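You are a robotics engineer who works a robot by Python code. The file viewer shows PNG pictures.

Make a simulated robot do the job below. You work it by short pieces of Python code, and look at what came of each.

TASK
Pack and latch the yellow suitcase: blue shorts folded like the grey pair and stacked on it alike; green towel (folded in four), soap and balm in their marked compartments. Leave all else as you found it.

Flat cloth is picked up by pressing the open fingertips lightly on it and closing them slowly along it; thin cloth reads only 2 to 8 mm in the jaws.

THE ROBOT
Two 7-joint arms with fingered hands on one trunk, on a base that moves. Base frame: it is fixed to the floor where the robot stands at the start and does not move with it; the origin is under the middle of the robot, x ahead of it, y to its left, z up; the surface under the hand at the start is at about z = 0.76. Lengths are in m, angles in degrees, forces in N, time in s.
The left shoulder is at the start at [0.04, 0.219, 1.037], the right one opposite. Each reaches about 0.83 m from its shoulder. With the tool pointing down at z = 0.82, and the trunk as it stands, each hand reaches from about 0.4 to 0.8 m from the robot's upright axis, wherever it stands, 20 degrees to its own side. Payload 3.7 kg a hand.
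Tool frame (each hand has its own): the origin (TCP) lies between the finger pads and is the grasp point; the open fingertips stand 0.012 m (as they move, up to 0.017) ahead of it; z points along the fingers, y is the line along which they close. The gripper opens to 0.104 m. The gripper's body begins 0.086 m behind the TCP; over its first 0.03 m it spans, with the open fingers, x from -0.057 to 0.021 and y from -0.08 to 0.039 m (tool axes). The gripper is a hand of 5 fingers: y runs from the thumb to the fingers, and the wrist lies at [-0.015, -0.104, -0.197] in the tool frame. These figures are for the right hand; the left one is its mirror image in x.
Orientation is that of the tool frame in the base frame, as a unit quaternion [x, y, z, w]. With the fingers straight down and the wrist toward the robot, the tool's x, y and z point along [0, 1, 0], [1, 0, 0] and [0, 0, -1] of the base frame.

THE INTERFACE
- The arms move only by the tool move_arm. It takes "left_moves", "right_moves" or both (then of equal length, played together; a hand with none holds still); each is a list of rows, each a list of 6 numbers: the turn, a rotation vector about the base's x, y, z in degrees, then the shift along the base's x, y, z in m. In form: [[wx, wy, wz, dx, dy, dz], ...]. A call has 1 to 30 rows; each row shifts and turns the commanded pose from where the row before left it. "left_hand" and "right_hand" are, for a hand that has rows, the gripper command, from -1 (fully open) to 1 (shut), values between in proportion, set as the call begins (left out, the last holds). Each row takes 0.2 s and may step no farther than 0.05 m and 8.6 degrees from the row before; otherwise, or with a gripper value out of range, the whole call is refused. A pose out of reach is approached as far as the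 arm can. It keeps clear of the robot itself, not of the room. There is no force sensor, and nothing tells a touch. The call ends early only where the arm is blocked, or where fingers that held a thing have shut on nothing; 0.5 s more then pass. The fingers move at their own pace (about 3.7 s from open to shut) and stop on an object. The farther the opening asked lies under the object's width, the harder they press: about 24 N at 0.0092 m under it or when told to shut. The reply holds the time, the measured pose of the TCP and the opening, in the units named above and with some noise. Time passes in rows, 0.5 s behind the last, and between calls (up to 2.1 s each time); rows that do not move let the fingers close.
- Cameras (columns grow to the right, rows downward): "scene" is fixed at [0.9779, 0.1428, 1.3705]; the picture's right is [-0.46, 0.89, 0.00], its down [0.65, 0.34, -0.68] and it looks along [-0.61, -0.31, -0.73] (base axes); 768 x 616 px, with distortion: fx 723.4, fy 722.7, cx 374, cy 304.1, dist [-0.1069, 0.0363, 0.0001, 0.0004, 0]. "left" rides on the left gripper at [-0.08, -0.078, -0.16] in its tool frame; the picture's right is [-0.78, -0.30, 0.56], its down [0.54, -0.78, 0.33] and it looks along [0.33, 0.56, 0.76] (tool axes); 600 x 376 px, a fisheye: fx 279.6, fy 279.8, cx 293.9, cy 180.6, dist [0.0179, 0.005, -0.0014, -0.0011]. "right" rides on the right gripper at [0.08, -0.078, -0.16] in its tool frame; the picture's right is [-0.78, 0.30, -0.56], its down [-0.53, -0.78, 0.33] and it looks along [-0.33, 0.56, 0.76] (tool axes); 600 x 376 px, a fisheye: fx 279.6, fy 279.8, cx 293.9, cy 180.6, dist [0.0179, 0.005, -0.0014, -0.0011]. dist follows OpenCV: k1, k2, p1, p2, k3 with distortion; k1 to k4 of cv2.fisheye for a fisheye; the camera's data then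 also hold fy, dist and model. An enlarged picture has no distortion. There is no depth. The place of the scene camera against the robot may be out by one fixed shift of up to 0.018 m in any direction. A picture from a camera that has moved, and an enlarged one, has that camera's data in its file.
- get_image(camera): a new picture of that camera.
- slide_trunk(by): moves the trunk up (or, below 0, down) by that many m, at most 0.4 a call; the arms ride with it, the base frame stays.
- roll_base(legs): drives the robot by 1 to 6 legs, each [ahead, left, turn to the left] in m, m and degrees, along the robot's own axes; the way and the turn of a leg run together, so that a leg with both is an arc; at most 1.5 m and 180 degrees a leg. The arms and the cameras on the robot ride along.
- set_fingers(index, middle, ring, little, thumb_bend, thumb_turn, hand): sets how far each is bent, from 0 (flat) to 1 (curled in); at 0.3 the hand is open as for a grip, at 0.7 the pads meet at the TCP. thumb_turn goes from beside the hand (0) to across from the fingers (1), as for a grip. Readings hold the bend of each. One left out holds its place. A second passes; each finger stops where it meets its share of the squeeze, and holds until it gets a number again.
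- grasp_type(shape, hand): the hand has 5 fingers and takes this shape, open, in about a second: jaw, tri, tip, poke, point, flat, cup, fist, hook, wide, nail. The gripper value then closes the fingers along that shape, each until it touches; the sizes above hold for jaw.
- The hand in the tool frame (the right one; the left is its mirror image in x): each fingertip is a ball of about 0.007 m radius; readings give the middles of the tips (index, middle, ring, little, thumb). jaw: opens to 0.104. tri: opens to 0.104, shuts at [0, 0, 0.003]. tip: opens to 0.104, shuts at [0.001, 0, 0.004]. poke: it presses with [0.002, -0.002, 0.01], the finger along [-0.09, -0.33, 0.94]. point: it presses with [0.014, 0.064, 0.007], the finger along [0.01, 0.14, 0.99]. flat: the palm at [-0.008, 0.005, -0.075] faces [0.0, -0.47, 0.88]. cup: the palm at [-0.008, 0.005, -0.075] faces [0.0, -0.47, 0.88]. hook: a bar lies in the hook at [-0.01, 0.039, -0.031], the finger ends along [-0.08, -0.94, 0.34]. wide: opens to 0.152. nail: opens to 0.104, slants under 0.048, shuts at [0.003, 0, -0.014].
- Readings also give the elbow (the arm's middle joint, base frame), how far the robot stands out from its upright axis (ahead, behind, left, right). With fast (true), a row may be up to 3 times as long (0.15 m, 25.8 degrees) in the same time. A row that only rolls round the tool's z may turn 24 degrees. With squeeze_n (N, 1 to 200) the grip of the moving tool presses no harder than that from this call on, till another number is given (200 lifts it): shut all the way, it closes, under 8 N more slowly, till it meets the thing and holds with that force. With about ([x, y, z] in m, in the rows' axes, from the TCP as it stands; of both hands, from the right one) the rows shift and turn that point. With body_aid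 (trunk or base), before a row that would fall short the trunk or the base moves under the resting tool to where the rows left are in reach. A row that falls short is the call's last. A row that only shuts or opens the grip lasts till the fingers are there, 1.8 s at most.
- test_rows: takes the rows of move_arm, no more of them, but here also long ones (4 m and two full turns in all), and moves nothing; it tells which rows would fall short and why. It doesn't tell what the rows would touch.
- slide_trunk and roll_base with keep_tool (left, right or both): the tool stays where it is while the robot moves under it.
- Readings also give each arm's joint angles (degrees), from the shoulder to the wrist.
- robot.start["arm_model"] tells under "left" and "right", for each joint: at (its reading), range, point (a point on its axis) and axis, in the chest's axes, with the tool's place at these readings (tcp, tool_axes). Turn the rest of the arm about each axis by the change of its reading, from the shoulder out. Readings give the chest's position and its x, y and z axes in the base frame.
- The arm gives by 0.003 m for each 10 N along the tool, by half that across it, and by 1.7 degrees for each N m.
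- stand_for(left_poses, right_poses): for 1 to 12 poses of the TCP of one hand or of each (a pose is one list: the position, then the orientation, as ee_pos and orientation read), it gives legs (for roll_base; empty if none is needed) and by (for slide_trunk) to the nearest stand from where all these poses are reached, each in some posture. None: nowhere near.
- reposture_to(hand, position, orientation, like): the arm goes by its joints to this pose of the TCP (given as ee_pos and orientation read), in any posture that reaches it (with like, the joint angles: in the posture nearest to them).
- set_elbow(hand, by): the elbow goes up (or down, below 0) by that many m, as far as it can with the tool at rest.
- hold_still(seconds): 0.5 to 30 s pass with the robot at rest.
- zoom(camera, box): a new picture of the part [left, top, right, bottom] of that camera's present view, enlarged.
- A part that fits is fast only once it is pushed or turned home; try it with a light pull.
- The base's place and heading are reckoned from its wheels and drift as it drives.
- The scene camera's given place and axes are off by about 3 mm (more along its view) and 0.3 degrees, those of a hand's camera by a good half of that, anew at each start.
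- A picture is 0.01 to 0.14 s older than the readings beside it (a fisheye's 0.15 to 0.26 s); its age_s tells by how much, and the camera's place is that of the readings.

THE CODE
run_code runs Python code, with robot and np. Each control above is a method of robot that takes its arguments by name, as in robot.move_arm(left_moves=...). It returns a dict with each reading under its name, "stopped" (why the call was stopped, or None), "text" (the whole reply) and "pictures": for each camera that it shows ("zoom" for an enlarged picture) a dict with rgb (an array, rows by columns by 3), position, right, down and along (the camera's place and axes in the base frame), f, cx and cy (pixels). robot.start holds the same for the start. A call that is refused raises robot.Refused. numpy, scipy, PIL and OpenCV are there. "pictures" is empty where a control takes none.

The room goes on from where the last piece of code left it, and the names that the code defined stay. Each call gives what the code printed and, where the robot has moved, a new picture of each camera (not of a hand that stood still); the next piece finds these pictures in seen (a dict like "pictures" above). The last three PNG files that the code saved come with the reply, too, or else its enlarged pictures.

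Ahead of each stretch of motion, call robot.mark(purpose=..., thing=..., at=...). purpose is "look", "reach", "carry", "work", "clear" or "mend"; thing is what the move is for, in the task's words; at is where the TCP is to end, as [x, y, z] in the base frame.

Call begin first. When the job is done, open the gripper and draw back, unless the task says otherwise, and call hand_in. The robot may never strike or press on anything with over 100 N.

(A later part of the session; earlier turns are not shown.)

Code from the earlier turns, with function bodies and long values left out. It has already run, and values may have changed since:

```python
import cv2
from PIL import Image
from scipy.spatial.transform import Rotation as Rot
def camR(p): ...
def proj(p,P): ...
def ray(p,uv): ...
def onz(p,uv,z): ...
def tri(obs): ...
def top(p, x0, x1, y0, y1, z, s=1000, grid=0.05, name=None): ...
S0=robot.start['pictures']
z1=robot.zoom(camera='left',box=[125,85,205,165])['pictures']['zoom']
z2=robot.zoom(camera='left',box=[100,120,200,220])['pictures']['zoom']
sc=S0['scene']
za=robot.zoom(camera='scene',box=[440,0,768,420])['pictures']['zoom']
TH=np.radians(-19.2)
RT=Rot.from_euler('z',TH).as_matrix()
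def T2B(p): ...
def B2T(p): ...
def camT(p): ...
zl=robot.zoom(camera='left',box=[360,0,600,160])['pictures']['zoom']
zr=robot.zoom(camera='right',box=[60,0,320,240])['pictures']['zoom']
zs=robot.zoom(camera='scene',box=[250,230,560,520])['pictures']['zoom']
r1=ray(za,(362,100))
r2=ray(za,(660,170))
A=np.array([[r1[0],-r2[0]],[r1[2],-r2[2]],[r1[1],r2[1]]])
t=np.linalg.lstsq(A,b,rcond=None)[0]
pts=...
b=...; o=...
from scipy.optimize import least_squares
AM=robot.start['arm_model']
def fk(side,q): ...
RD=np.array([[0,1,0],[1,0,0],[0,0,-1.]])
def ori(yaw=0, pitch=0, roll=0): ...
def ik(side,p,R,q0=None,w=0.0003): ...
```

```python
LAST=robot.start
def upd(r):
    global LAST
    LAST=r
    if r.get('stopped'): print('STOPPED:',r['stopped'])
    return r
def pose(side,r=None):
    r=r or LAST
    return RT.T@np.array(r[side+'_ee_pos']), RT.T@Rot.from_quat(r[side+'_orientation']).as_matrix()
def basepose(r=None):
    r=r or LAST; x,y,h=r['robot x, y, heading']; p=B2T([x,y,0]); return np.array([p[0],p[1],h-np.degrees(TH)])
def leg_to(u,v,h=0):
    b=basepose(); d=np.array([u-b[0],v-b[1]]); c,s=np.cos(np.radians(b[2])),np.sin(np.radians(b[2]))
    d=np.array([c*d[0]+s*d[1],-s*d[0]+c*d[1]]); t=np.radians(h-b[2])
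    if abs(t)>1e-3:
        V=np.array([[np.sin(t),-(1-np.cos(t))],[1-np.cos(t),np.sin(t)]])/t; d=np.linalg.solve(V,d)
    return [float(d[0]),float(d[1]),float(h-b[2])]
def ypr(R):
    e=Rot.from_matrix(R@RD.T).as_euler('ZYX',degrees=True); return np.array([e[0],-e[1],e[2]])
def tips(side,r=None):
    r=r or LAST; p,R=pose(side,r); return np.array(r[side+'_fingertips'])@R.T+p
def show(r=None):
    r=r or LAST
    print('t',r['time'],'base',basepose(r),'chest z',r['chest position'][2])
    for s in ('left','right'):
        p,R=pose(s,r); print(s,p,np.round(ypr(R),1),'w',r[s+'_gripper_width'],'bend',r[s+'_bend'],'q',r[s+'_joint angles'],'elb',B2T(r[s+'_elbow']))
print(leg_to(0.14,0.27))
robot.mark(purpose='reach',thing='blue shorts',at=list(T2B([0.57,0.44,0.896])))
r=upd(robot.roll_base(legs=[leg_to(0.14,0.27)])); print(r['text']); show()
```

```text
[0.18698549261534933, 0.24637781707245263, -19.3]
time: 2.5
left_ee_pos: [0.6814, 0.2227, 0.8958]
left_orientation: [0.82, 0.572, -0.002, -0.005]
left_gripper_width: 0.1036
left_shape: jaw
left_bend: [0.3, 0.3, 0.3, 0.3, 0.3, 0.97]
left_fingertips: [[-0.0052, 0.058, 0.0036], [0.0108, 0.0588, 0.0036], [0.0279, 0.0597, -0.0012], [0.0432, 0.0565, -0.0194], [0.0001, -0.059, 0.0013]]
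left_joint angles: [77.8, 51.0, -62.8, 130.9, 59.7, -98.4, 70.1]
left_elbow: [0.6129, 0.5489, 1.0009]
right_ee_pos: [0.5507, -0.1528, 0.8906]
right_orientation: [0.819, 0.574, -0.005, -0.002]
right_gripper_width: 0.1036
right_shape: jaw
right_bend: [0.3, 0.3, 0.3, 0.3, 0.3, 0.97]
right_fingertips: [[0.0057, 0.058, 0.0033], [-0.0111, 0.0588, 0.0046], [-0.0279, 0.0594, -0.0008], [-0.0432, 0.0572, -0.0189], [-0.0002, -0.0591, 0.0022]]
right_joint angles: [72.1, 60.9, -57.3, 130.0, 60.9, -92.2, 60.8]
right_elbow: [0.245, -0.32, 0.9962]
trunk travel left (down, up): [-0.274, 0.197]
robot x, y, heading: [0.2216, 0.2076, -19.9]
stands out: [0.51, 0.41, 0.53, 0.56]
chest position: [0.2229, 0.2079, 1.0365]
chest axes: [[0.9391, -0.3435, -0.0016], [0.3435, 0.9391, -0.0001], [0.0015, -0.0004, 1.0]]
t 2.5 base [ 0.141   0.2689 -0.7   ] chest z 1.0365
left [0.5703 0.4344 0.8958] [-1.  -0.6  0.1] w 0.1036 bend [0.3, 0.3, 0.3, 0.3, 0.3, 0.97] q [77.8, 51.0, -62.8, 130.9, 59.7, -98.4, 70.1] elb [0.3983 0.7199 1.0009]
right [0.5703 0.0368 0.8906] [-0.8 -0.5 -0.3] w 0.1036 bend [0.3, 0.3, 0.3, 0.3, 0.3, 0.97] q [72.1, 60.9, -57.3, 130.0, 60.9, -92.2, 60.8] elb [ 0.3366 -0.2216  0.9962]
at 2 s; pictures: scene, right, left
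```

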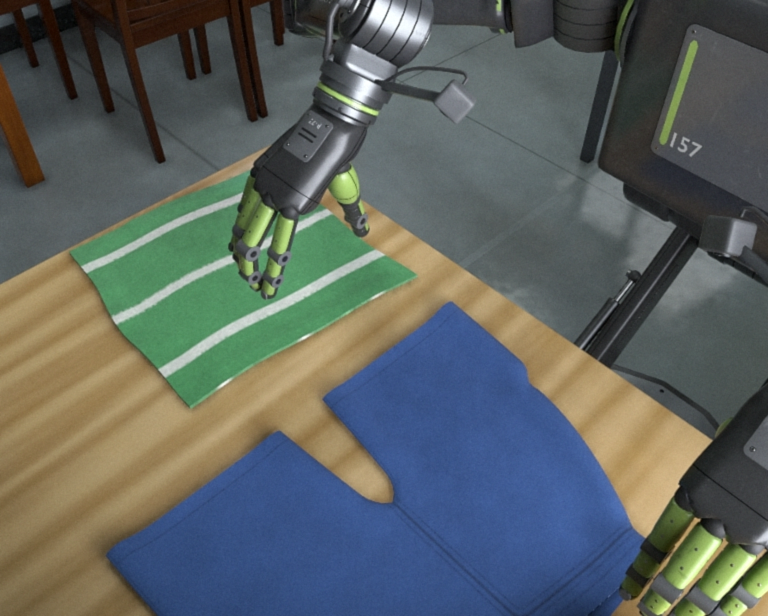

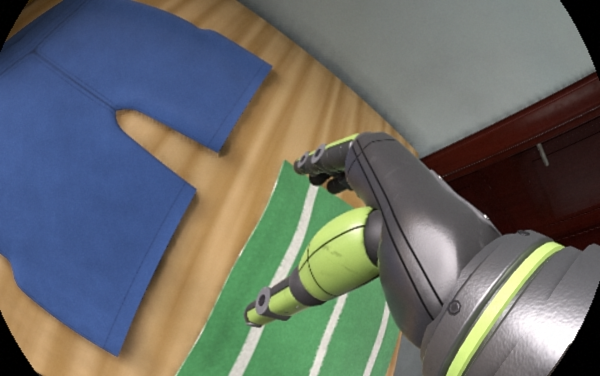

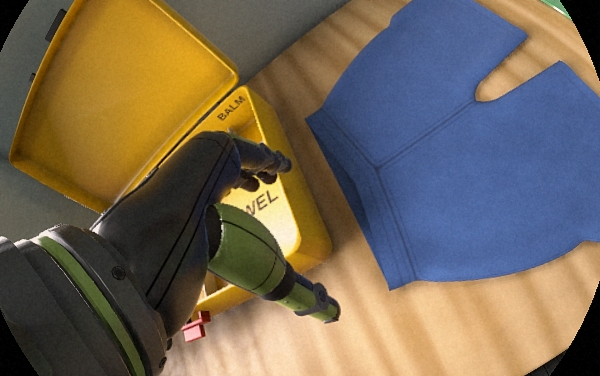

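```python
S1={k:camT(v) for k,v in seen.items()}
from matplotlib.path import Path as MPath
```

```text
Traceback (most recent call last):
  File "code10", line 3, in <module>
    from matplotlib.path import Path as MPath
ModuleNotFoundError: No module named 'matplotlib'
at 2 s; pictures: none, as the robot has not moved
```

```python
S1={k:camT(v) for k,v in seen.items()}
pl,Rl=pose('left')
CAMT={}
for s in ('left','right'):
    p_,R_=pose(s); c=S1[s]
    CAMT[s]=(R_.T@(c['position']-p_),[R_.T@c[k] for k in ('right','down','along')])
def simcam(side,p,R):
    c=dict(S1[side]); o,ax=CAMT[side]; c['position']=p+R@o
    for k,a in zip(('right','down','along'),ax): c[k]=R@a
    return c
mask=np.ones((376,600),np.uint8)
cv2.fillPoly(mask,[np.array([(0,235),(90,228),(140,185),(200,132),(235,130),(290,155),(292,172),(275,185),(235,190),(270,235),(290,265),(340,300),(340,322),(310,322),(210,275),(165,340),(165,376),(0,376)])],0)
def vis(side,p,R,P):
    uv=proj(simcam(side,p,R),P); ok=(uv[:,0]>=0)&(uv[:,0]<599)&(uv[:,1]>=0)&(uv[:,1]<375)
    o=np.zeros(len(P),bool); i=np.where(ok)[0]; o[i]=mask[uv[i,1].astype(int),uv[i,0].astype(int)]>0
    return o
def grid(u0,u1,v0,v1,z,n=7): return np.array([[a,b,z] for a in np.linspace(u0,u1,n) for b in np.linspace(v0,v1,n)])
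G1=grid(0.6,0.85,0.68,0.93,0.78); G2=grid(0.38,0.57,0.6,0.98,0.76)
def ikT(side,p,R,base=None,cz=None,q0=None):
    b=basepose() if base is None else base; cz=cz or LAST['chest position'][2]
    Rb=Rot.from_euler('z',b[2],degrees=True).as_matrix(); o=np.array([b[0],b[1],cz])
    q,e,er=ik(side,Rb.T@(np.array(p)-o),Rb.T@R,q0 if q0 is not None else LAST[side+'_joint angles'])
    return np.round(q),round(e,4),round(er,1),(fk(side,q)[2]@Rb.T+o)
res=[]
for yaw in (45,60,75,90):
  for u in (0.52,0.58,0.64):
    for v in (0.55,0.62,0.70):
      for z in (0.97,1.03):
        for pitch in (0,15):
          p=np.array([u,v,z]); R=ori(yaw,pitch)
          res.append((vis('left',p,R,G1).mean()*2+vis('left',p,R,G2).mean(),vis('left',p,R,G1).mean(),vis('left',p,R,G2).mean(),yaw,pitch,u,v,z))
res.sort(reverse=True)
for x in res[:14]:
    print(np.round(x,2),ikT('left',np.array(x[5:8]),ori(x[3],x[4]))[:3])
```

```text
[ 2.98  1.    0.98 90.   15.    0.52  0.62  1.03] (array([ 155.,   38., -141.,  116.,   99., -113.,  137.]), np.float64(0.0), np.float64(0.0))
[ 2.98  1.    0.98 90.   15.    0.52  0.55  1.03] (array([ 151.,   28., -135.,  113.,  109., -113.,  145.]), np.float64(0.0), np.float64(0.0))
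[ 2.96  1.    0.96 90.    0.    0.52  0.55  1.03] (array([ 149.,   40., -127.,  112.,  110., -113.,  142.]), np.float64(0.0), np.float64(0.0))
[ 2.94  1.    0.94 75.   15.    0.52  0.62  1.03] (array([ 155.,   47., -135.,  124.,   89., -113.,  127.]), np.float64(0.0), np.float64(0.0))
[ 2.94  1.    0.94 75.   15.    0.52  0.55  1.03] (array([ 150.,   35., -127.,  121.,   99., -113.,  137.]), np.float64(0.0), np.float64(0.0))
[ 2.94  1.    0.94 75.    0.    0.52  0.7   1.03] (array([ 160.,   66., -136.,  113.,   83., -113.,  104.]), np.float64(0.0), np.float64(0.0))
[ 2.92  1.    0.92 90.   15.    0.52  0.62  0.97] (array([ 145.,   42., -138.,  121.,   94., -113.,  146.]), np.float64(0.0), np.float64(0.0))
[ 2.92  1.    0.92 90.   15.    0.52  0.55  0.97] (array([ 140.,   31., -131.,  118.,  104., -113.,  155.]), np.float64(0.0), np.float64(0.0))
[ 2.92  1.    0.92 90.    0.    0.52  0.7   1.03] (array([ 161.,   58., -144.,  108.,   91., -113.,  118.]), np.float64(0.0), np.float64(0.0))
[ 2.92  1.    0.92 90.    0.    0.52  0.62  1.03] (array([ 155.,   49., -135.,  112.,  102., -113.,  131.]), np.float64(0.0), np.float64(0.0))
[ 2.9   1.    0.9  90.   15.    0.58  0.62  1.03] (array([ 145.,   35., -137.,  102.,   93., -113.,  131.]), np.float64(0.0), np.float64(0.0))
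[ 2.86  1.    0.86 90.   15.    0.58  0.55  1.03] (array([ 144.,   25., -134.,  100.,  102., -113.,  138.]), np.float64(0.0), np.float64(0.0))
[ 2.86  1.    0.86 90.    0.    0.52  0.7   0.97] (array([ 151.,   65., -138.,  115.,   84., -113.,  124.]), np.float64(0.0), np.float64(0.0))
[ 2.86  1.    0.86 75.    0.    0.52  0.62  1.03] (array([ 153.,   56., -128.,  117.,   94., -113.,  119.]), np.float64(0.0), np.float64(0.0))
at 2 s; pictures: none, as the robot has not moved
```

```python
res=[]
q0=np.array(LAST['left_joint angles'])
for yaw in (0,15,30,45):
  for roll in (0,20,40):
   for u in (0.54,0.6,0.66):
    for v in (0.5,0.58,0.66,0.74):
      for z in (0.95,1.02,1.08):
        for pitch in (0,15,30):
          p=np.array([u,v,z]); R=ori(yaw,pitch,roll)
          a,b=vis('left',p,R,G1).mean(),vis('left',p,R,G2).mean()
          if a>0.9 and b>0.55: res.append([a,b,yaw,pitch,roll,u,v,z])
print(len(res))
out=[]
for x in res[::max(1,len(res)//250)]:
    q,e,er,_=ikT('left',np.array(x[5:8]),ori(*x[2:5]))
    if e<0.002: out.append((np.linalg.norm(q-q0)-60*x[1],x,q))
out.sort(key=lambda t:t[0])
for o in out[:14]: print(round(o[0]),np.round(o[1],2),o[2])
```

```text
572
-13 [ 0.92  0.82 15.    0.   20.    0.54  0.66  0.95] [  83.   77.  -59.  128.   61. -107.   48.]
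-12 [ 1.    1.    0.    0.   40.    0.54  0.66  0.95] [  84.   74.  -66.  135.   48. -109.   32.]
-8 [ 0.98  0.71 30.    0.   20.    0.6   0.66  0.95] [  91.   64.  -71.  112.   54. -113.   57.]
-7 [ 0.96  0.82 30.    0.   20.    0.54  0.66  0.95] [ 103.   72.  -83.  125.   62. -113.   64.]
-7 [ 1.    0.76 15.   15.   20.    0.54  0.66  1.02] [  89.   78.  -55.  134.   56. -109.   49.]
-6 [ 1.    0.96  0.    0.   40.    0.54  0.58  0.95] [ 110.   59.  -95.  136.   57. -113.   53.]
-5 [ 1.    0.78 30.   15.   20.    0.54  0.74  0.95] [  78.   88.  -62.  130.   44. -100.   58.]
-3 [ 1.    0.78 30.    0.   20.    0.6   0.74  0.95] [  84.   72.  -64.  106.   51. -105.   44.]
-3 [ 1.    0.92 15.    0.   20.    0.54  0.74  0.95] [ 81.  88. -59. 121.  62. -94.  35.]
-1 [ 1.    0.98  0.    0.   40.    0.54  0.66  1.02] [ 105.   72.  -74.  130.   58. -113.   28.]
-1 [ 1.    0.76 45.    0.   20.    0.6   0.74  0.95] [  92.   67.  -73.  101.   50. -113.   57.]
0 [ 1.    0.96 30.    0.   20.    0.54  0.74  1.02] [ 110.   78.  -77.  112.   62. -113.   43.]
0 [ 1.    0.92  0.    0.   40.    0.6   0.58  1.02] [ 111.   53.  -86.  119.   58. -113.   38.]
0 [ 1.    0.65 45.   15.    0.    0.54  0.74  1.02] [  86.   87.  -54.  124.   55. -104.   67.]
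at 2 s; pictures: none, as the robot has not moved
```

```python
CMD={s:pose(s) for s in ('left','right')}
def sync(*sides):
    for s in (sides or ('left','right')): CMD[s]=pose(s)
from scipy.interpolate import PchipInterpolator
def _curve(side,wps,smooth=True):
    P=[CMD[side][0]]+[np.array(w[0],float) for w in wps]; Rs=[CMD[side][1]]
    for w in wps: Rs.append(Rs[-1] if w[1] is None else w[1])
    return np.array(P),Rs
def plan(left=None,right=None,step=0.035,astep=6.5,smooth=True,ease=True,n=None):
    W={s:w for s,w in (('left',left),('right',right)) if w}
    C={s:_curve(s,w) for s,w in W.items()}
    K=len(next(iter(W.values())))
    seg=np.zeros(K)
    for s,(P,Rs) in C.items():
        for i in range(K):
            a=np.degrees(Rot.from_matrix(Rs[i+1]@Rs[i].T).magnitude())
            seg[i]=max(seg[i],np.linalg.norm(P[i+1]-P[i])/step,a/astep,1e-3)
    T=np.r_[0,np.cumsum(seg)]
    N=n or max(1,int(np.ceil(T[-1]))+(1 if ease and T[-1]>2 else 0))
    while True:
        w=np.ones(N)
        if ease and N>3: w[0]=0.6; w[-1]=0.5
        ts=np.r_[0,np.cumsum(w)]/w.sum()*T[-1]
        rows={}; traj={}; ok=True
        for s,(P,Rs) in C.items():
            pp=PchipInterpolator(T,P)(ts) if (smooth and K>1) else np.array([np.interp(ts,T,P[:,j]) for j in range(3)]).T
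            rr=[]
            for t in ts:
                i=min(K-1,np.searchsorted(T,t,side='right')-1); f=(t-T[i])/(T[i+1]-T[i])
                rr.append(Rot.from_rotvec(Rot.from_matrix(Rs[i+1]@Rs[i].T).as_rotvec()*f).as_matrix()@Rs[i])
            R_=[]
            for k in range(N):
                dv=RT@np.degrees(Rot.from_matrix(rr[k+1]@rr[k].T).as_rotvec()); dp=RT@(pp[k+1]-pp[k])
                if np.linalg.norm(dv)>8.5 or np.linalg.norm(dp)>0.0495: ok=False
                R_.append([float(x) for x in np.r_[dv,dp]])
            rows[s]=R_; traj[s]=(pp,rr)
        if ok: return rows,traj
        N+=1
def test(left=None,right=None,**k):
    rows,_=plan(left,right,**k)
    r=robot.test_rows(**{s+'_moves':v for s,v in rows.items()}); print(len(next(iter(rows.values()))),'rows:',r['text'][:900]); return r
def go(left=None,right=None,lh=None,rh=None,pad=0,pre=0,extra=None,**k):
    rows,traj=plan(left,right,**k); a={}
    for s,v in rows.items(): a[s+'_moves']=[[0.]*6]*pre+v+[[0.]*6]*pad
    if lh is not None: a['left_hand']=lh
    if rh is not None: a['right_hand']=rh
    if extra: a.update(extra)
    r=upd(robot.move_arm(**a))
    for s,(pp,rr) in traj.items():
        CMD[s]=(pp[-1],rr[-1])
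        p,R=pose(s); e=p-pp[-1]; ea=np.degrees(Rot.from_matrix(R@rr[-1].T).magnitude())
        if np.linalg.norm(e)>0.004 or ea>1.5: print('  off',s,e,round(ea,1))
    if r.get('stopped'): print(r['text'][:500]); sync(*rows.keys())
    return r
def mark(purpose,thing,at): robot.mark(purpose=purpose,thing=thing,at=[float(x) for x in T2B(at)])
def pic(c): return camT(robot.get_image(camera=c)['pictures'][c])
def zoom(c,box): return camT(robot.zoom(camera=c,box=[int(b) for b in box])['pictures']['zoom'])
L=[([0.56,0.68,0.97],ori(15,0,25))]; Rr=[([0.80,0.15,0.87],ori(0,0))]
test(L,Rr)
mark('look','grey pair',L[0][0])
r=go(L,Rr); show()
```

```text
9 rows: every row is in reach
left fingertips at the last pose, as now bent (base frame): [[0.809, 0.45, 0.966], [0.811, 0.466, 0.973], [0.813, 0.48, 0.984], [0.81, 0.485, 1.007], [0.692, 0.464, 0.97]]
right fingertips at the last pose, as now bent (base frame): [[0.861, -0.134, 0.869], [0.856, -0.151, 0.868], [0.85, -0.167, 0.872], [0.844, -0.18, 0.891], [0.748, -0.101, 0.87]]
t 5.4 base [ 0.1411  0.2691 -0.7   ] chest z 1.037
left [0.5586 0.6804 0.9713] [14.8 -0.1 25.1] w 0.1036 bend [0.3, 0.3, 0.3, 0.3, 0.3, 0.97] q [85.5, 73.5, -59.0, 122.7, 56.8, -110.9, 40.4] elb [0.2949 0.7859 1.0392]
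right [0.7987 0.1509 0.8716] [-0.2  0.  -0.2] w 0.1036 bend [0.3, 0.3, 0.3, 0.3, 0.3, 0.97] q [80.5, 20.4, -65.9, 69.7, 48.3, -78.9, 43.3] elb [ 0.4763 -0.0481  0.995 ]
at 5 s; pictures: scene, right, left
```

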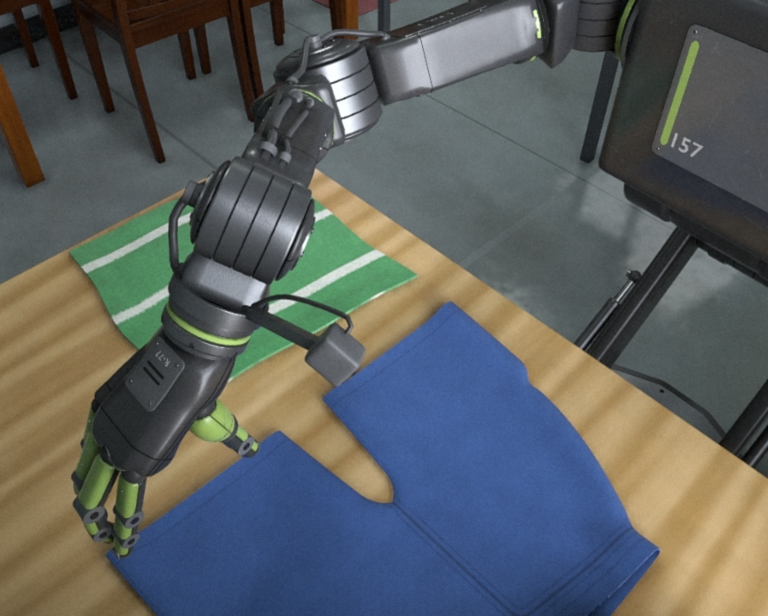

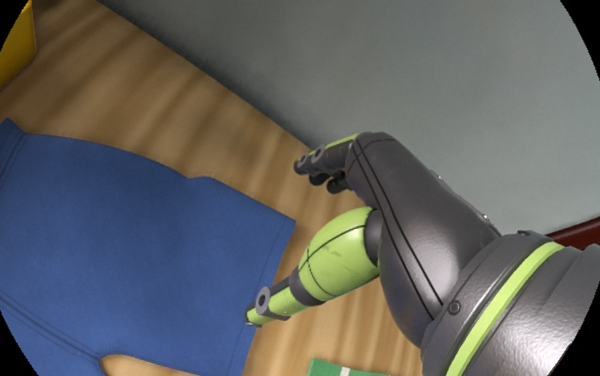

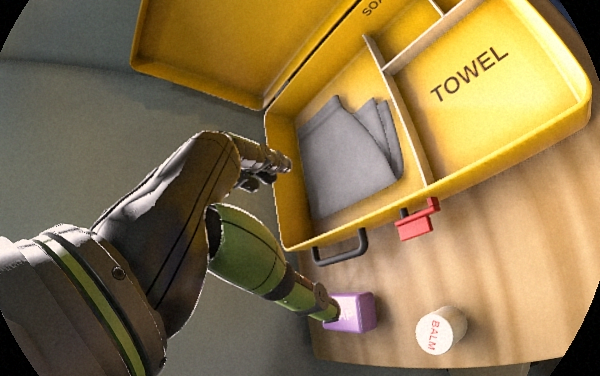

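```python
S2={k:camT(v) for k,v in seen.items()}
g1=zoom('left',[285,85,425,225]); g2=zoom('left',[370,175,460,265]); g3=zoom('left',[310,230,490,376])
```

```text
at 5 s; pictures: 018_zoom.png, 019_zoom.png, 020_zoom.png
```

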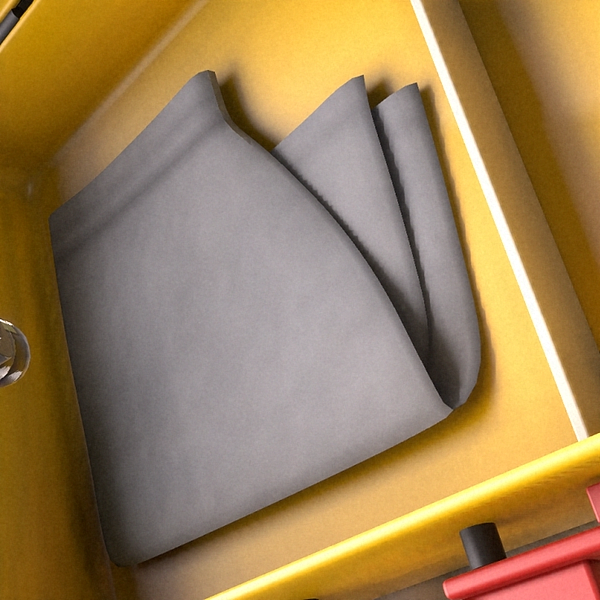

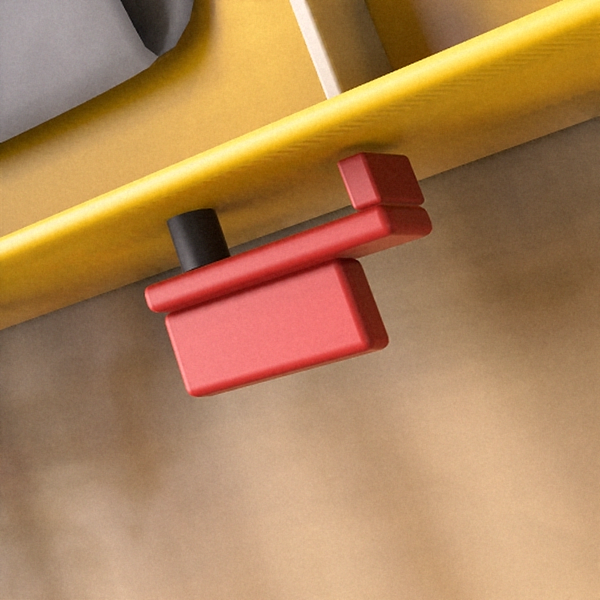

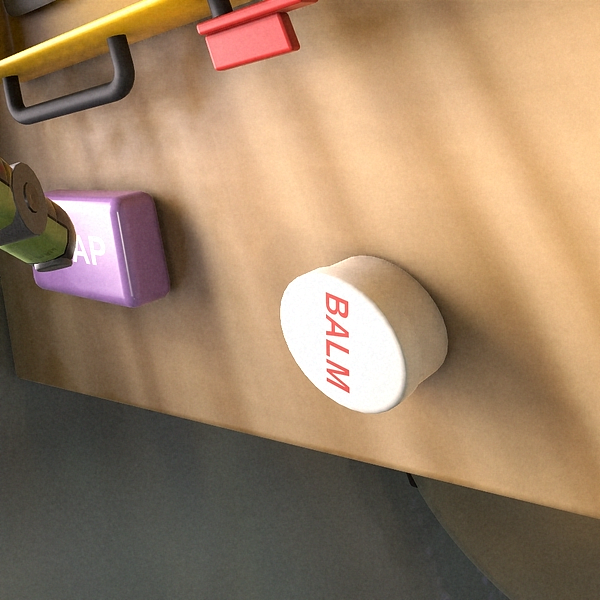

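```python
g4=zoom('left',[330,-40,600,230]) if False else zoom('left',[330,0,600,230])
g5=zoom('left',[100,0,400,130])
g6=zoom('left',[250,100,400,280])
top(g1,0.57,0.9,0.64,0.98,0.77,s=2200,grid=0.02,name='a.png')
Image.fromarray(np.hstack([g4['rgb'],g5['rgb']])).save('b.png')
top(S2['left'],0.33,0.95,0.42,1.05,0.755,s=1400,name='c.png')
```

```text
at 5 s; pictures: a.png, b.png, c.png
```

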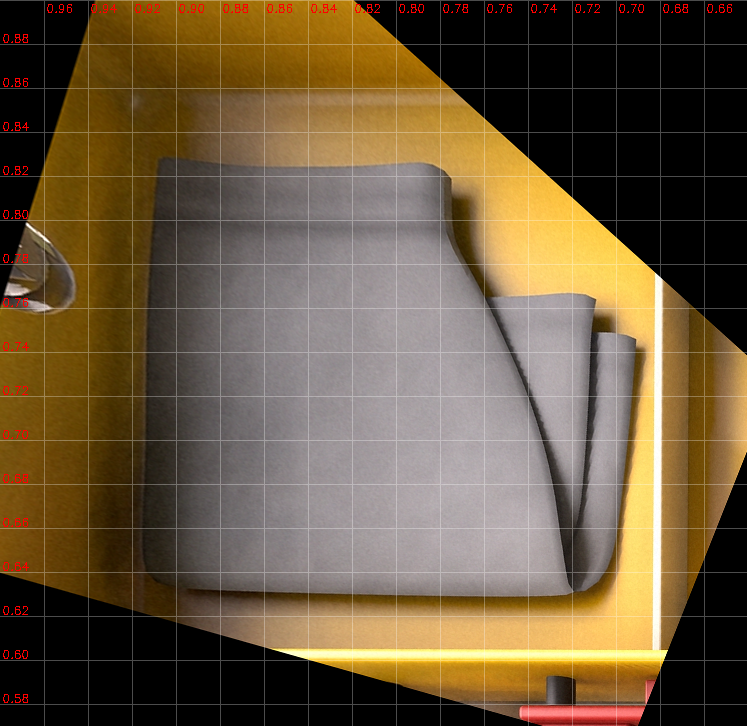

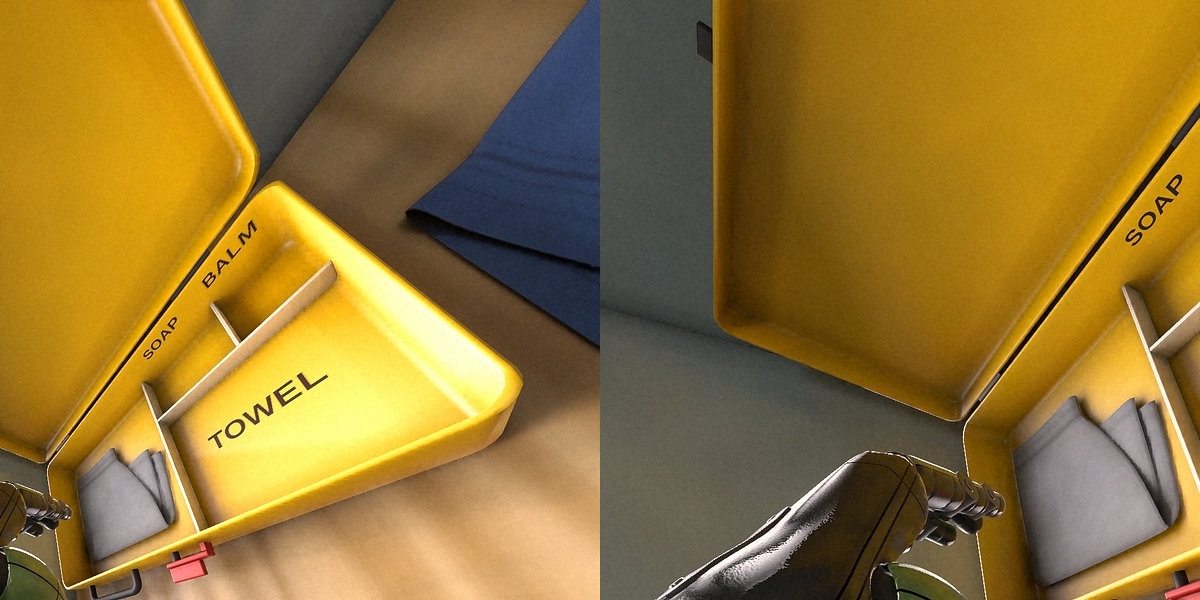

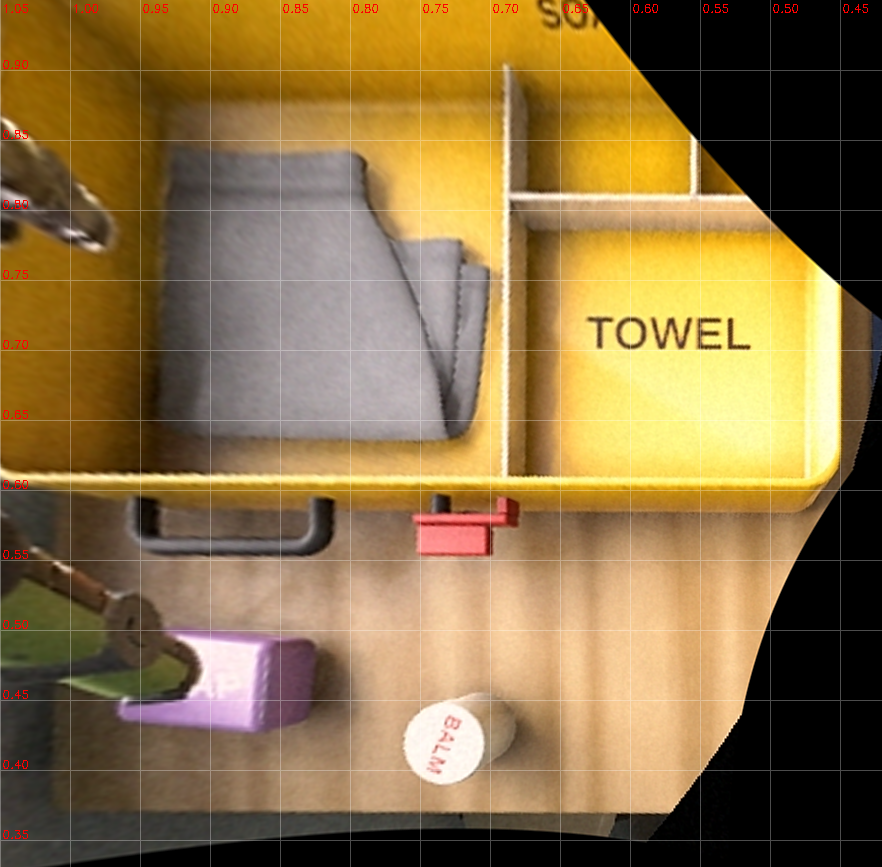

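```python
z0=camT(z['pictures']['zoom']) if isinstance(z,dict) else None
```

```text
at 5 s; pictures: none, as the robot has not moved
```

```python
z1T=camT(z1); z2T=camT(z2); S0T={k:camT(v) for k,v in S0.items()}
for k,o in {'gw out':[(z1T,(385,155)),(g1,(207,71))],'gw ctr':[(z1T,(237,246)),(g1,(50,218))],'g hem':[(z1T,(463,194)),(g1,(364,76))],
 'div junction':[(z1T,(493,100)),(g4,(160,423))],'latch nose':[(z1T,(360,483)),(g2,(358,153))],
 'waist far':[(S1['left'],(305,118)),(g4,(405,214)),(S2['right'],(8,118))],
 'waist near':[(S1['left'],(389,290)),(S0T['left'],(269,147))],
 'hem far':[(S1['right'],(272,65)),(S2['right'],(296,221)),(camT(zr),(574,236)),(camT(zl),(139,304))],
 'crotch':[(S1['right'],(116,111)),(S2['right'],(101,357)),(S1['left'],(475,99)),(camT(zr),(345,175)),(camT(zl),(76,462))],
 'towel FL':[(S2['right'],(312,358)),(camT(zr),(555,338)),(camT(zl),(260,308))]}.items():
    print(k,*tri(o))
h1=zoom('right',[150,130,350,330]); h2=zoom('right',[0,60,200,260])
top(S2['right'],0.6,0.95,0.03,0.5,0.757,s=2000,grid=0.02,name='a.png')
Image.fromarray(np.hstack([h1['rgb'],h2['rgb']])).save('b.png')
top(S1['left'],0.38,0.95,0.03,0.55,0.757,s=1600,grid=0.02,name='c.png')
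```

```text
gw out [0.8214 0.781  0.7681] [0.0024 0.0024]
gw ctr [0.8287 0.9099 0.7673] [0.0009 0.0009]
g hem [0.7636 0.7116 0.7669] [0.002 0.002]
div junction [0.7743 0.6683 0.7859] [0.0001 0.0001]
latch nose [0.5799 0.6607 0.8136] [0.0015 0.0015]
waist far [0.7858 0.4261 0.7598] [0.0022 0.0011 0.0026]
waist near [0.5182 0.4267 0.7746] [0.0009 0.0009]
hem far [0.8648 0.0988 0.7649] [0.0018 0.006  0.002  0.0057]
crotch [0.6489 0.227  0.7548] [0.0034 0.0059 0.0038 0.0022 0.0052]
towel FL [0.7244 0.0154 0.7608] [0.0037 0.002  0.0052]
at 5 s; pictures: a.png, b.png, c.png
```

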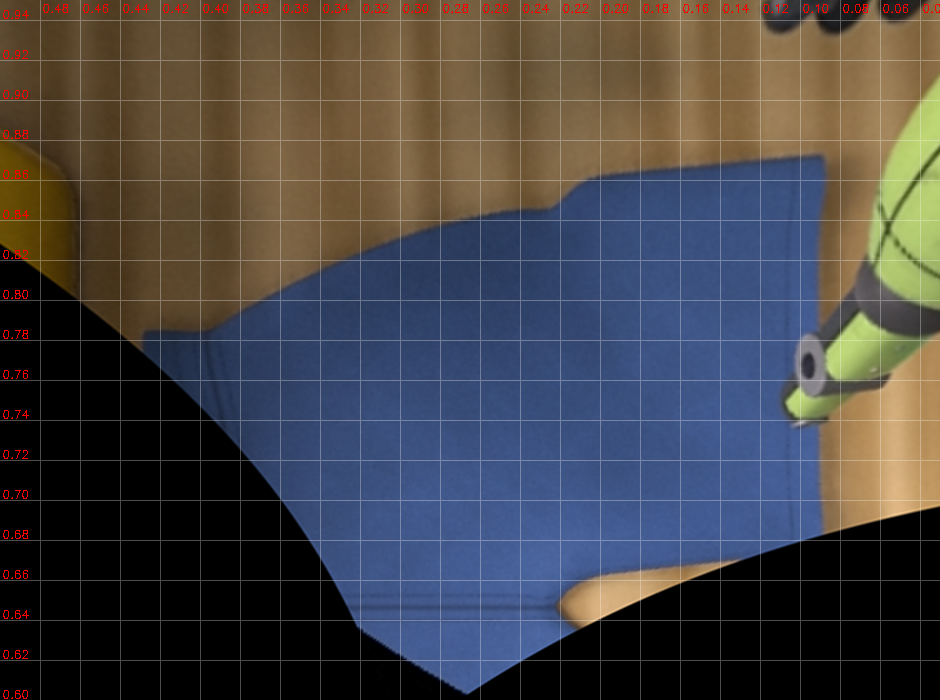

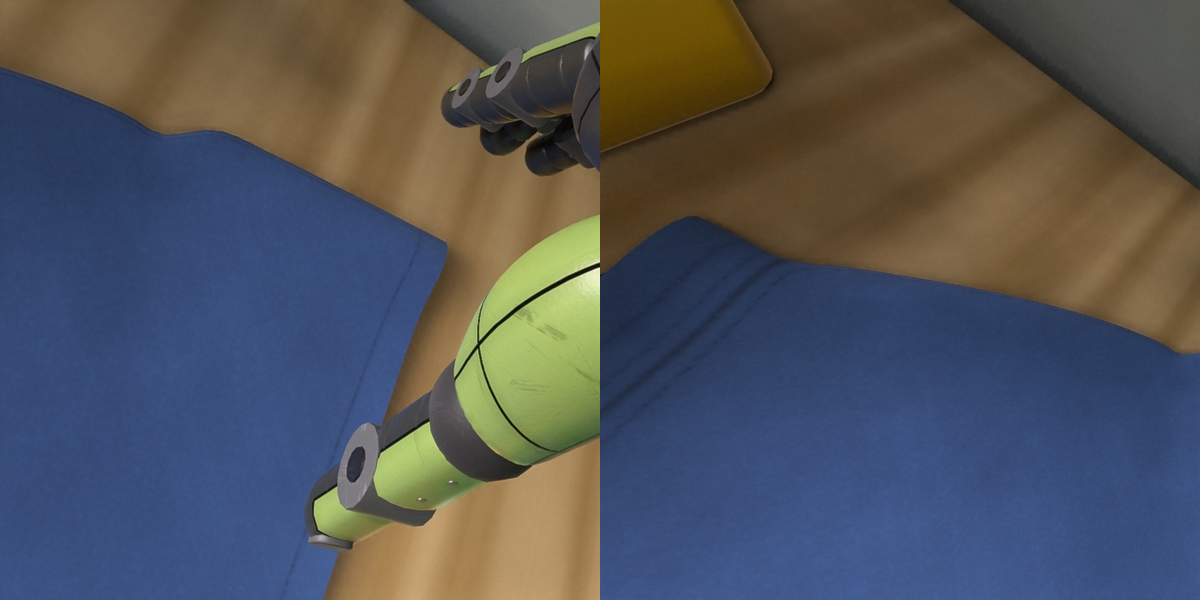

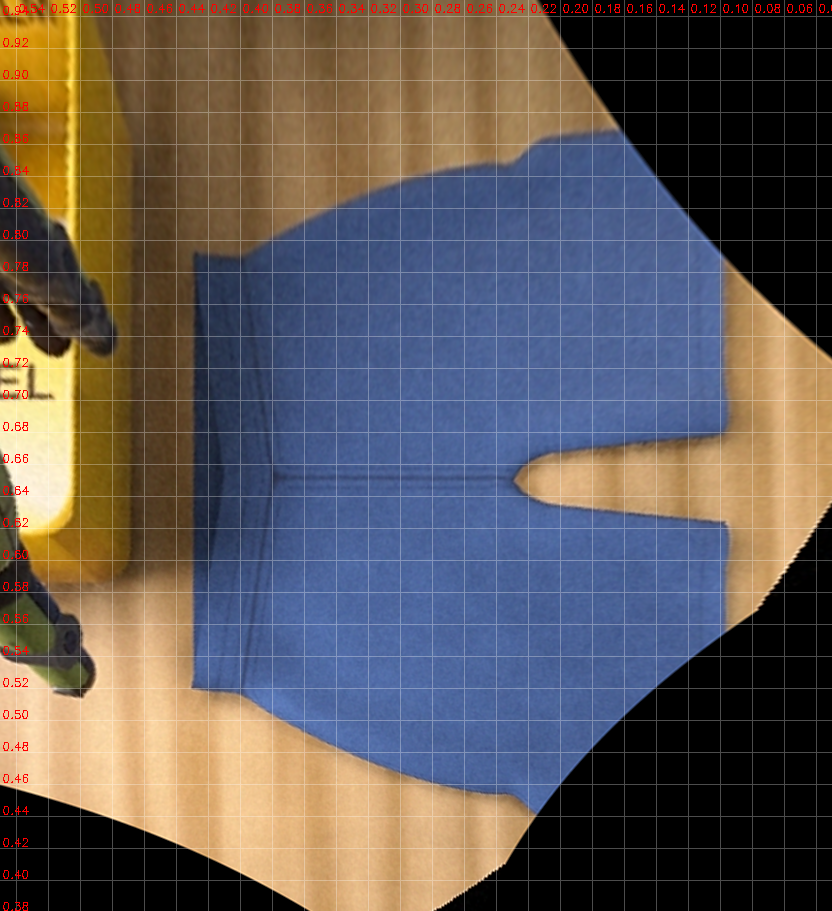

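```python
def gval(w): return float(np.clip(1-2*w/0.104,-1,1))
L=[([0.70,0.43,0.91],ori(3,0,5)),([0.764,0.39,0.80],ori(0,0,0))]
Rr=[([0.825,0.135,0.84],ori(0,0)),([0.84,0.125,0.80],ori(0,0))]
test(L,Rr)
mark('reach','blue shorts',[0.764,0.39,0.772])
r=go(L,Rr,lh=gval(0.045),rh=gval(0.045)); show()
print(r['left_fingertips'],r['right_fingertips']); print(tips('left'),tips('right'))
```

```text
14 rows: every row is in reach
left fingertips at the last pose, as now bent (base frame): [[0.901, 0.093, 0.799], [0.908, 0.109, 0.798], [0.914, 0.124, 0.802], [0.916, 0.14, 0.821], [0.793, 0.137, 0.799]]
right fingertips at the last pose, as now bent (base frame): [[0.89, -0.171, 0.799], [0.886, -0.187, 0.798], [0.88, -0.203, 0.802], [0.873, -0.217, 0.821], [0.778, -0.138, 0.8]]
t 9.3 base [ 0.1411  0.2691 -0.7   ] chest z 1.0373
left [0.7626 0.3905 0.8019] [-0.   0.2  0.3] w 0.045 bend [0.53, 0.53, 0.52, 0.53, 0.51, 1.0] q [76.9, 30.2, -76.8, 84.3, 47.5, -73.4, 56.2] elb [0.4639 0.6263 0.978 ]
right [0.8387 0.1254 0.8014] [-0.2  0.  -0.2] w 0.0451 bend [0.53, 0.53, 0.52, 0.53, 0.52, 1.0] q [76.0, 17.4, -67.0, 55.4, 47.0, -66.5, 36.3] elb [ 0.4772 -0.032   0.9708]
[[-0.0059, 0.0289, 0.0037], [0.011, 0.0293, 0.0043], [0.0272, 0.0304, -0.0001], [0.0422, 0.0319, -0.0112], [0.0, -0.03, 0.0013]] [[0.006, 0.0292, 0.0036], [-0.0112, 0.0288, 0.0036], [-0.0266, 0.0302, 0.0002], [-0.0413, 0.0321, -0.0119], [-0.0003, -0.0297, 0.003]]
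[[0.7915 0.3846 0.7983]
 [0.7919 0.4015 0.7978]
 [0.793  0.4177 0.8022]
 [0.7945 0.4326 0.8134]
 [0.7326 0.3905 0.8005]] [[0.8679 0.1313 0.7978]
 [0.8675 0.1141 0.7978]
 [0.8688 0.0987 0.8013]
 [0.8707 0.084  0.8134]
 [0.809  0.1252 0.7984]]
at 9 s; pictures: scene, right, left
```

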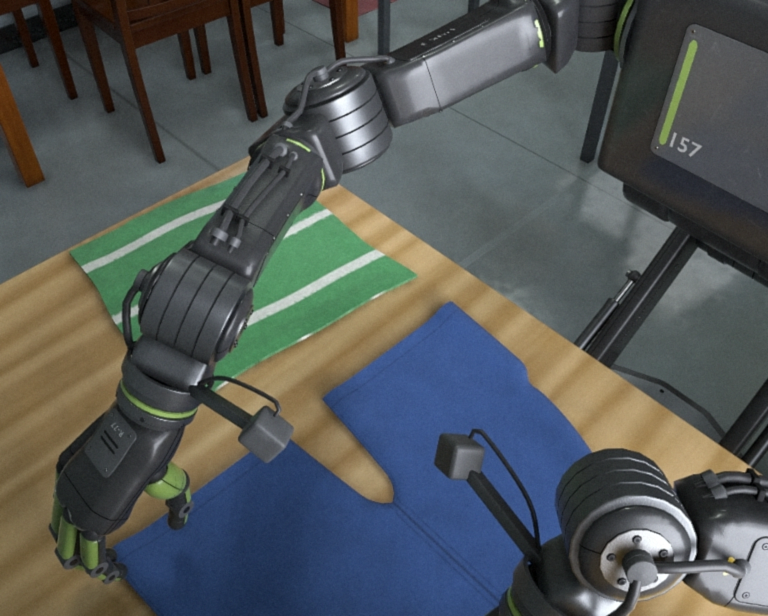

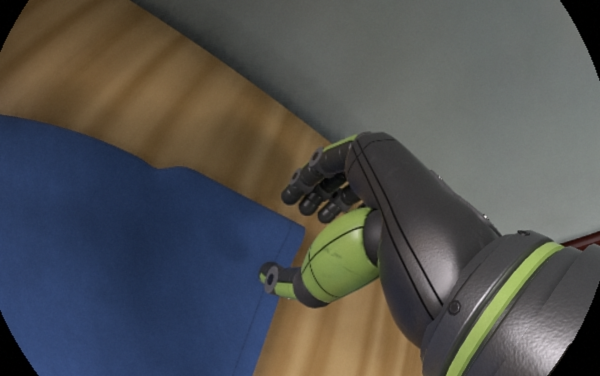

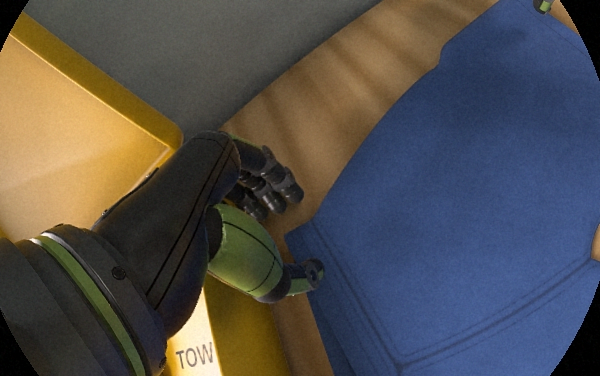

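```python
S3={k:camT(v) for k,v in seen.items()}
k1=zoom('right',[230,150,370,290]); k2=zoom('left',[230,160,370,300])
Image.fromarray(np.hstack([k1['rgb'],k2['rgb']])).save('a.png')
# feature matching on the wood grain for the table height
def plane_h(a,b,box,zs=np.arange(0.74,0.775,0.001)):
    sc_=[]
    for z_ in zs:
        A=cv2.cvtColor(top(a,*box,z_,s=1000,grid=0),cv2.COLOR_RGB2GRAY).astype(np.float32); B=cv2.cvtColor(top(b,*box,z_,s=1000,grid=0),cv2.COLOR_RGB2GRAY).astype(np.float32)
        A=cv2.GaussianBlur(A,(0,0),1.5)-cv2.GaussianBlur(A,(0,0),10); B=cv2.GaussianBlur(B,(0,0),1.5)-cv2.GaussianBlur(B,(0,0),10)
        sc_.append(np.corrcoef(A.ravel(),B.ravel())[0,1])
    i=int(np.argmax(sc_)); return zs[i],sc_[i]
print(plane_h(S2['right'],S3['right'],(0.86,0.94,0.16,0.36)))
print(plane_h(S1['right'],S3['right'],(0.82,0.90,0.15,0.26)))
print(plane_h(S1['left'],S3['left'],(0.80,0.90,0.2,0.34)))
print(plane_h(S3['right'],S3['left'],(0.82,0.92,0.19,0.32)))
Image.fromarray(np.hstack([top(S3['left'],0.68,0.92,0.2,0.48,0.757,s=2000,grid=0.02),top(S3['right'],0.68,0.92,0.04,0.32,0.757,s=2000,grid=0.02)])).save('b.png')
```

```text
(np.float64(0.755), np.float64(0.9111084474082974))
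(np.float64(0.752), np.float64(0.9141193617844235))
(np.float64(0.754), np.float64(0.85254897633727))
(np.float64(0.756), np.float64(0.7223195425044818))
at 9 s; pictures: a.png, b.png
```

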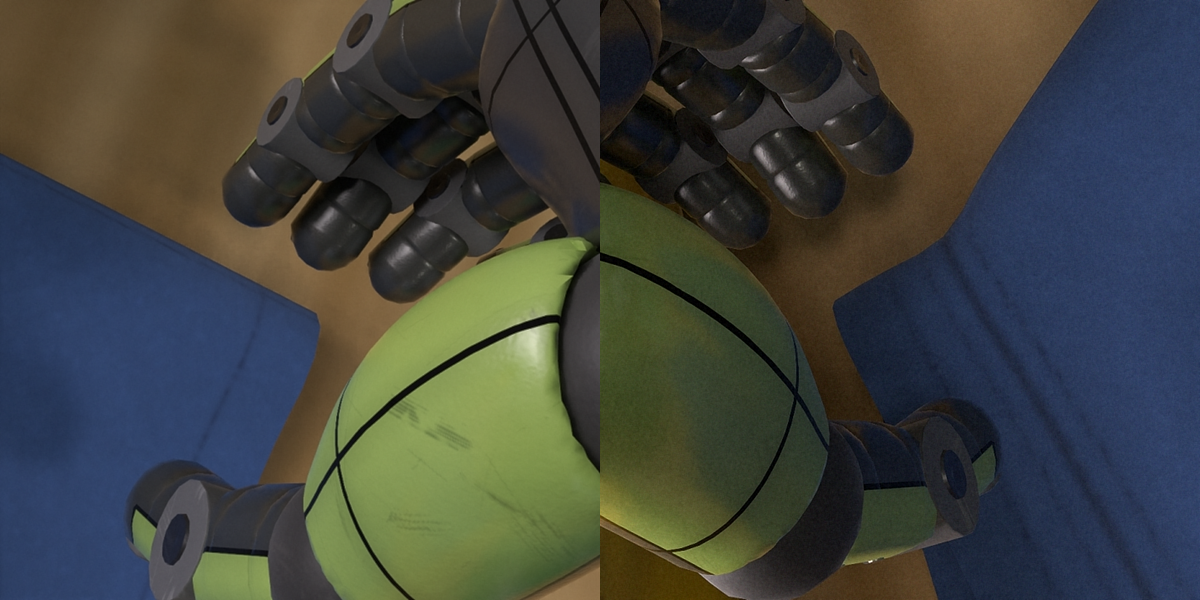

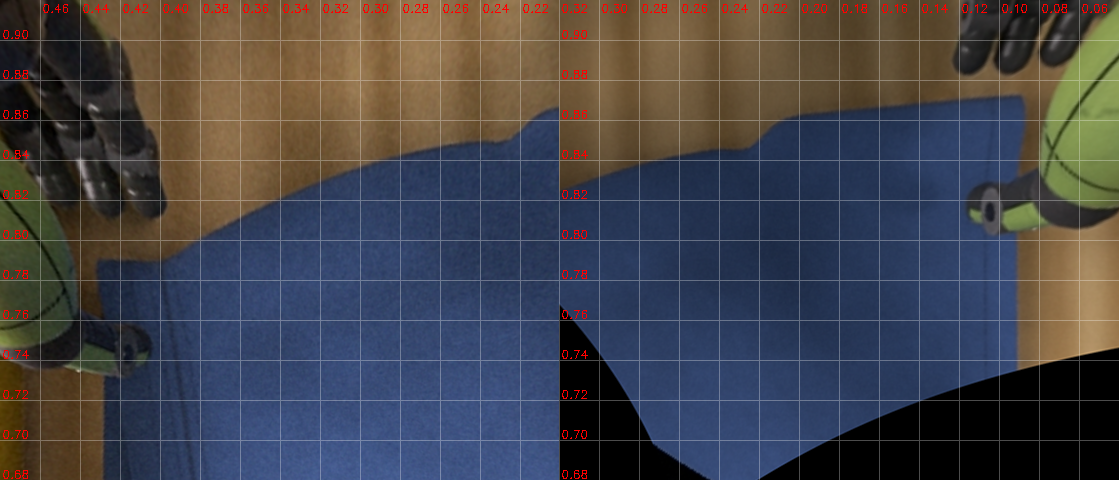

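```python
r=go([([0.758,0.394,0.766],ori())],[([0.838,0.123,0.766],ori())],step=0.012); show()
print(r['left_fingertips'],r['right_fingertips']); print(tips('left'),tips('right'))
k1=zoom('right',[230,150,370,290]); k2=zoom('left',[230,160,370,300])
Image.fromarray(np.hstack([k1['rgb'],k2['rgb']])).save('a.png')
k3=zoom('scene',[40,480,240,616]); Image.fromarray(k3['rgb']).save('b.png')
```

```text
off left [-0.0015 -0.0004  0.0051] 0.2
  off right [-0.0012  0.0003  0.0052] 0.2
t 10.6 base [ 0.1411  0.2691 -0.7   ] chest z 1.0376
left [0.7565 0.3936 0.7711] [-0.   0.1  0.2] w 0.0447 bend [0.53, 0.53, 0.52, 0.53, 0.52, 1.0] q [73.4, 30.9, -77.5, 84.8, 44.6, -70.8, 57.6] elb [0.4584 0.6299 0.9621]
right [0.8368 0.1233 0.7712] [-0.2  0.  -0.2] w 0.0453 bend [0.53, 0.53, 0.52, 0.53, 0.51, 1.0] q [73.1, 17.2, -67.2, 54.3, 45.4, -63.4, 36.6] elb [ 0.4734 -0.0309  0.956 ]
[[-0.0059, 0.0289, 0.0037], [0.011, 0.0293, 0.0043], [0.0272, 0.0304, -0.0001], [0.0422, 0.0319, -0.0112], [-0.0004, -0.0296, 0.0027]] [[0.006, 0.0292, 0.0036], [-0.0116, 0.029, 0.0031], [-0.0266, 0.0302, 0.0002], [-0.0413, 0.0321, -0.0119], [-0.0003, -0.0297, 0.003]]
[[0.7854 0.3877 0.7674]
 [0.7859 0.4046 0.7669]
 [0.7869 0.4208 0.7714]
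 [0.7884 0.4357 0.7825]
 [0.7269 0.3932 0.7683]] [[0.866  0.1292 0.7676]
 [0.8658 0.1116 0.7681]
 [0.8669 0.0966 0.7711]
 [0.8688 0.0819 0.7832]
 [0.8071 0.123  0.7682]]
at 11 s; pictures: scene, right, left, a.png, b.png
```

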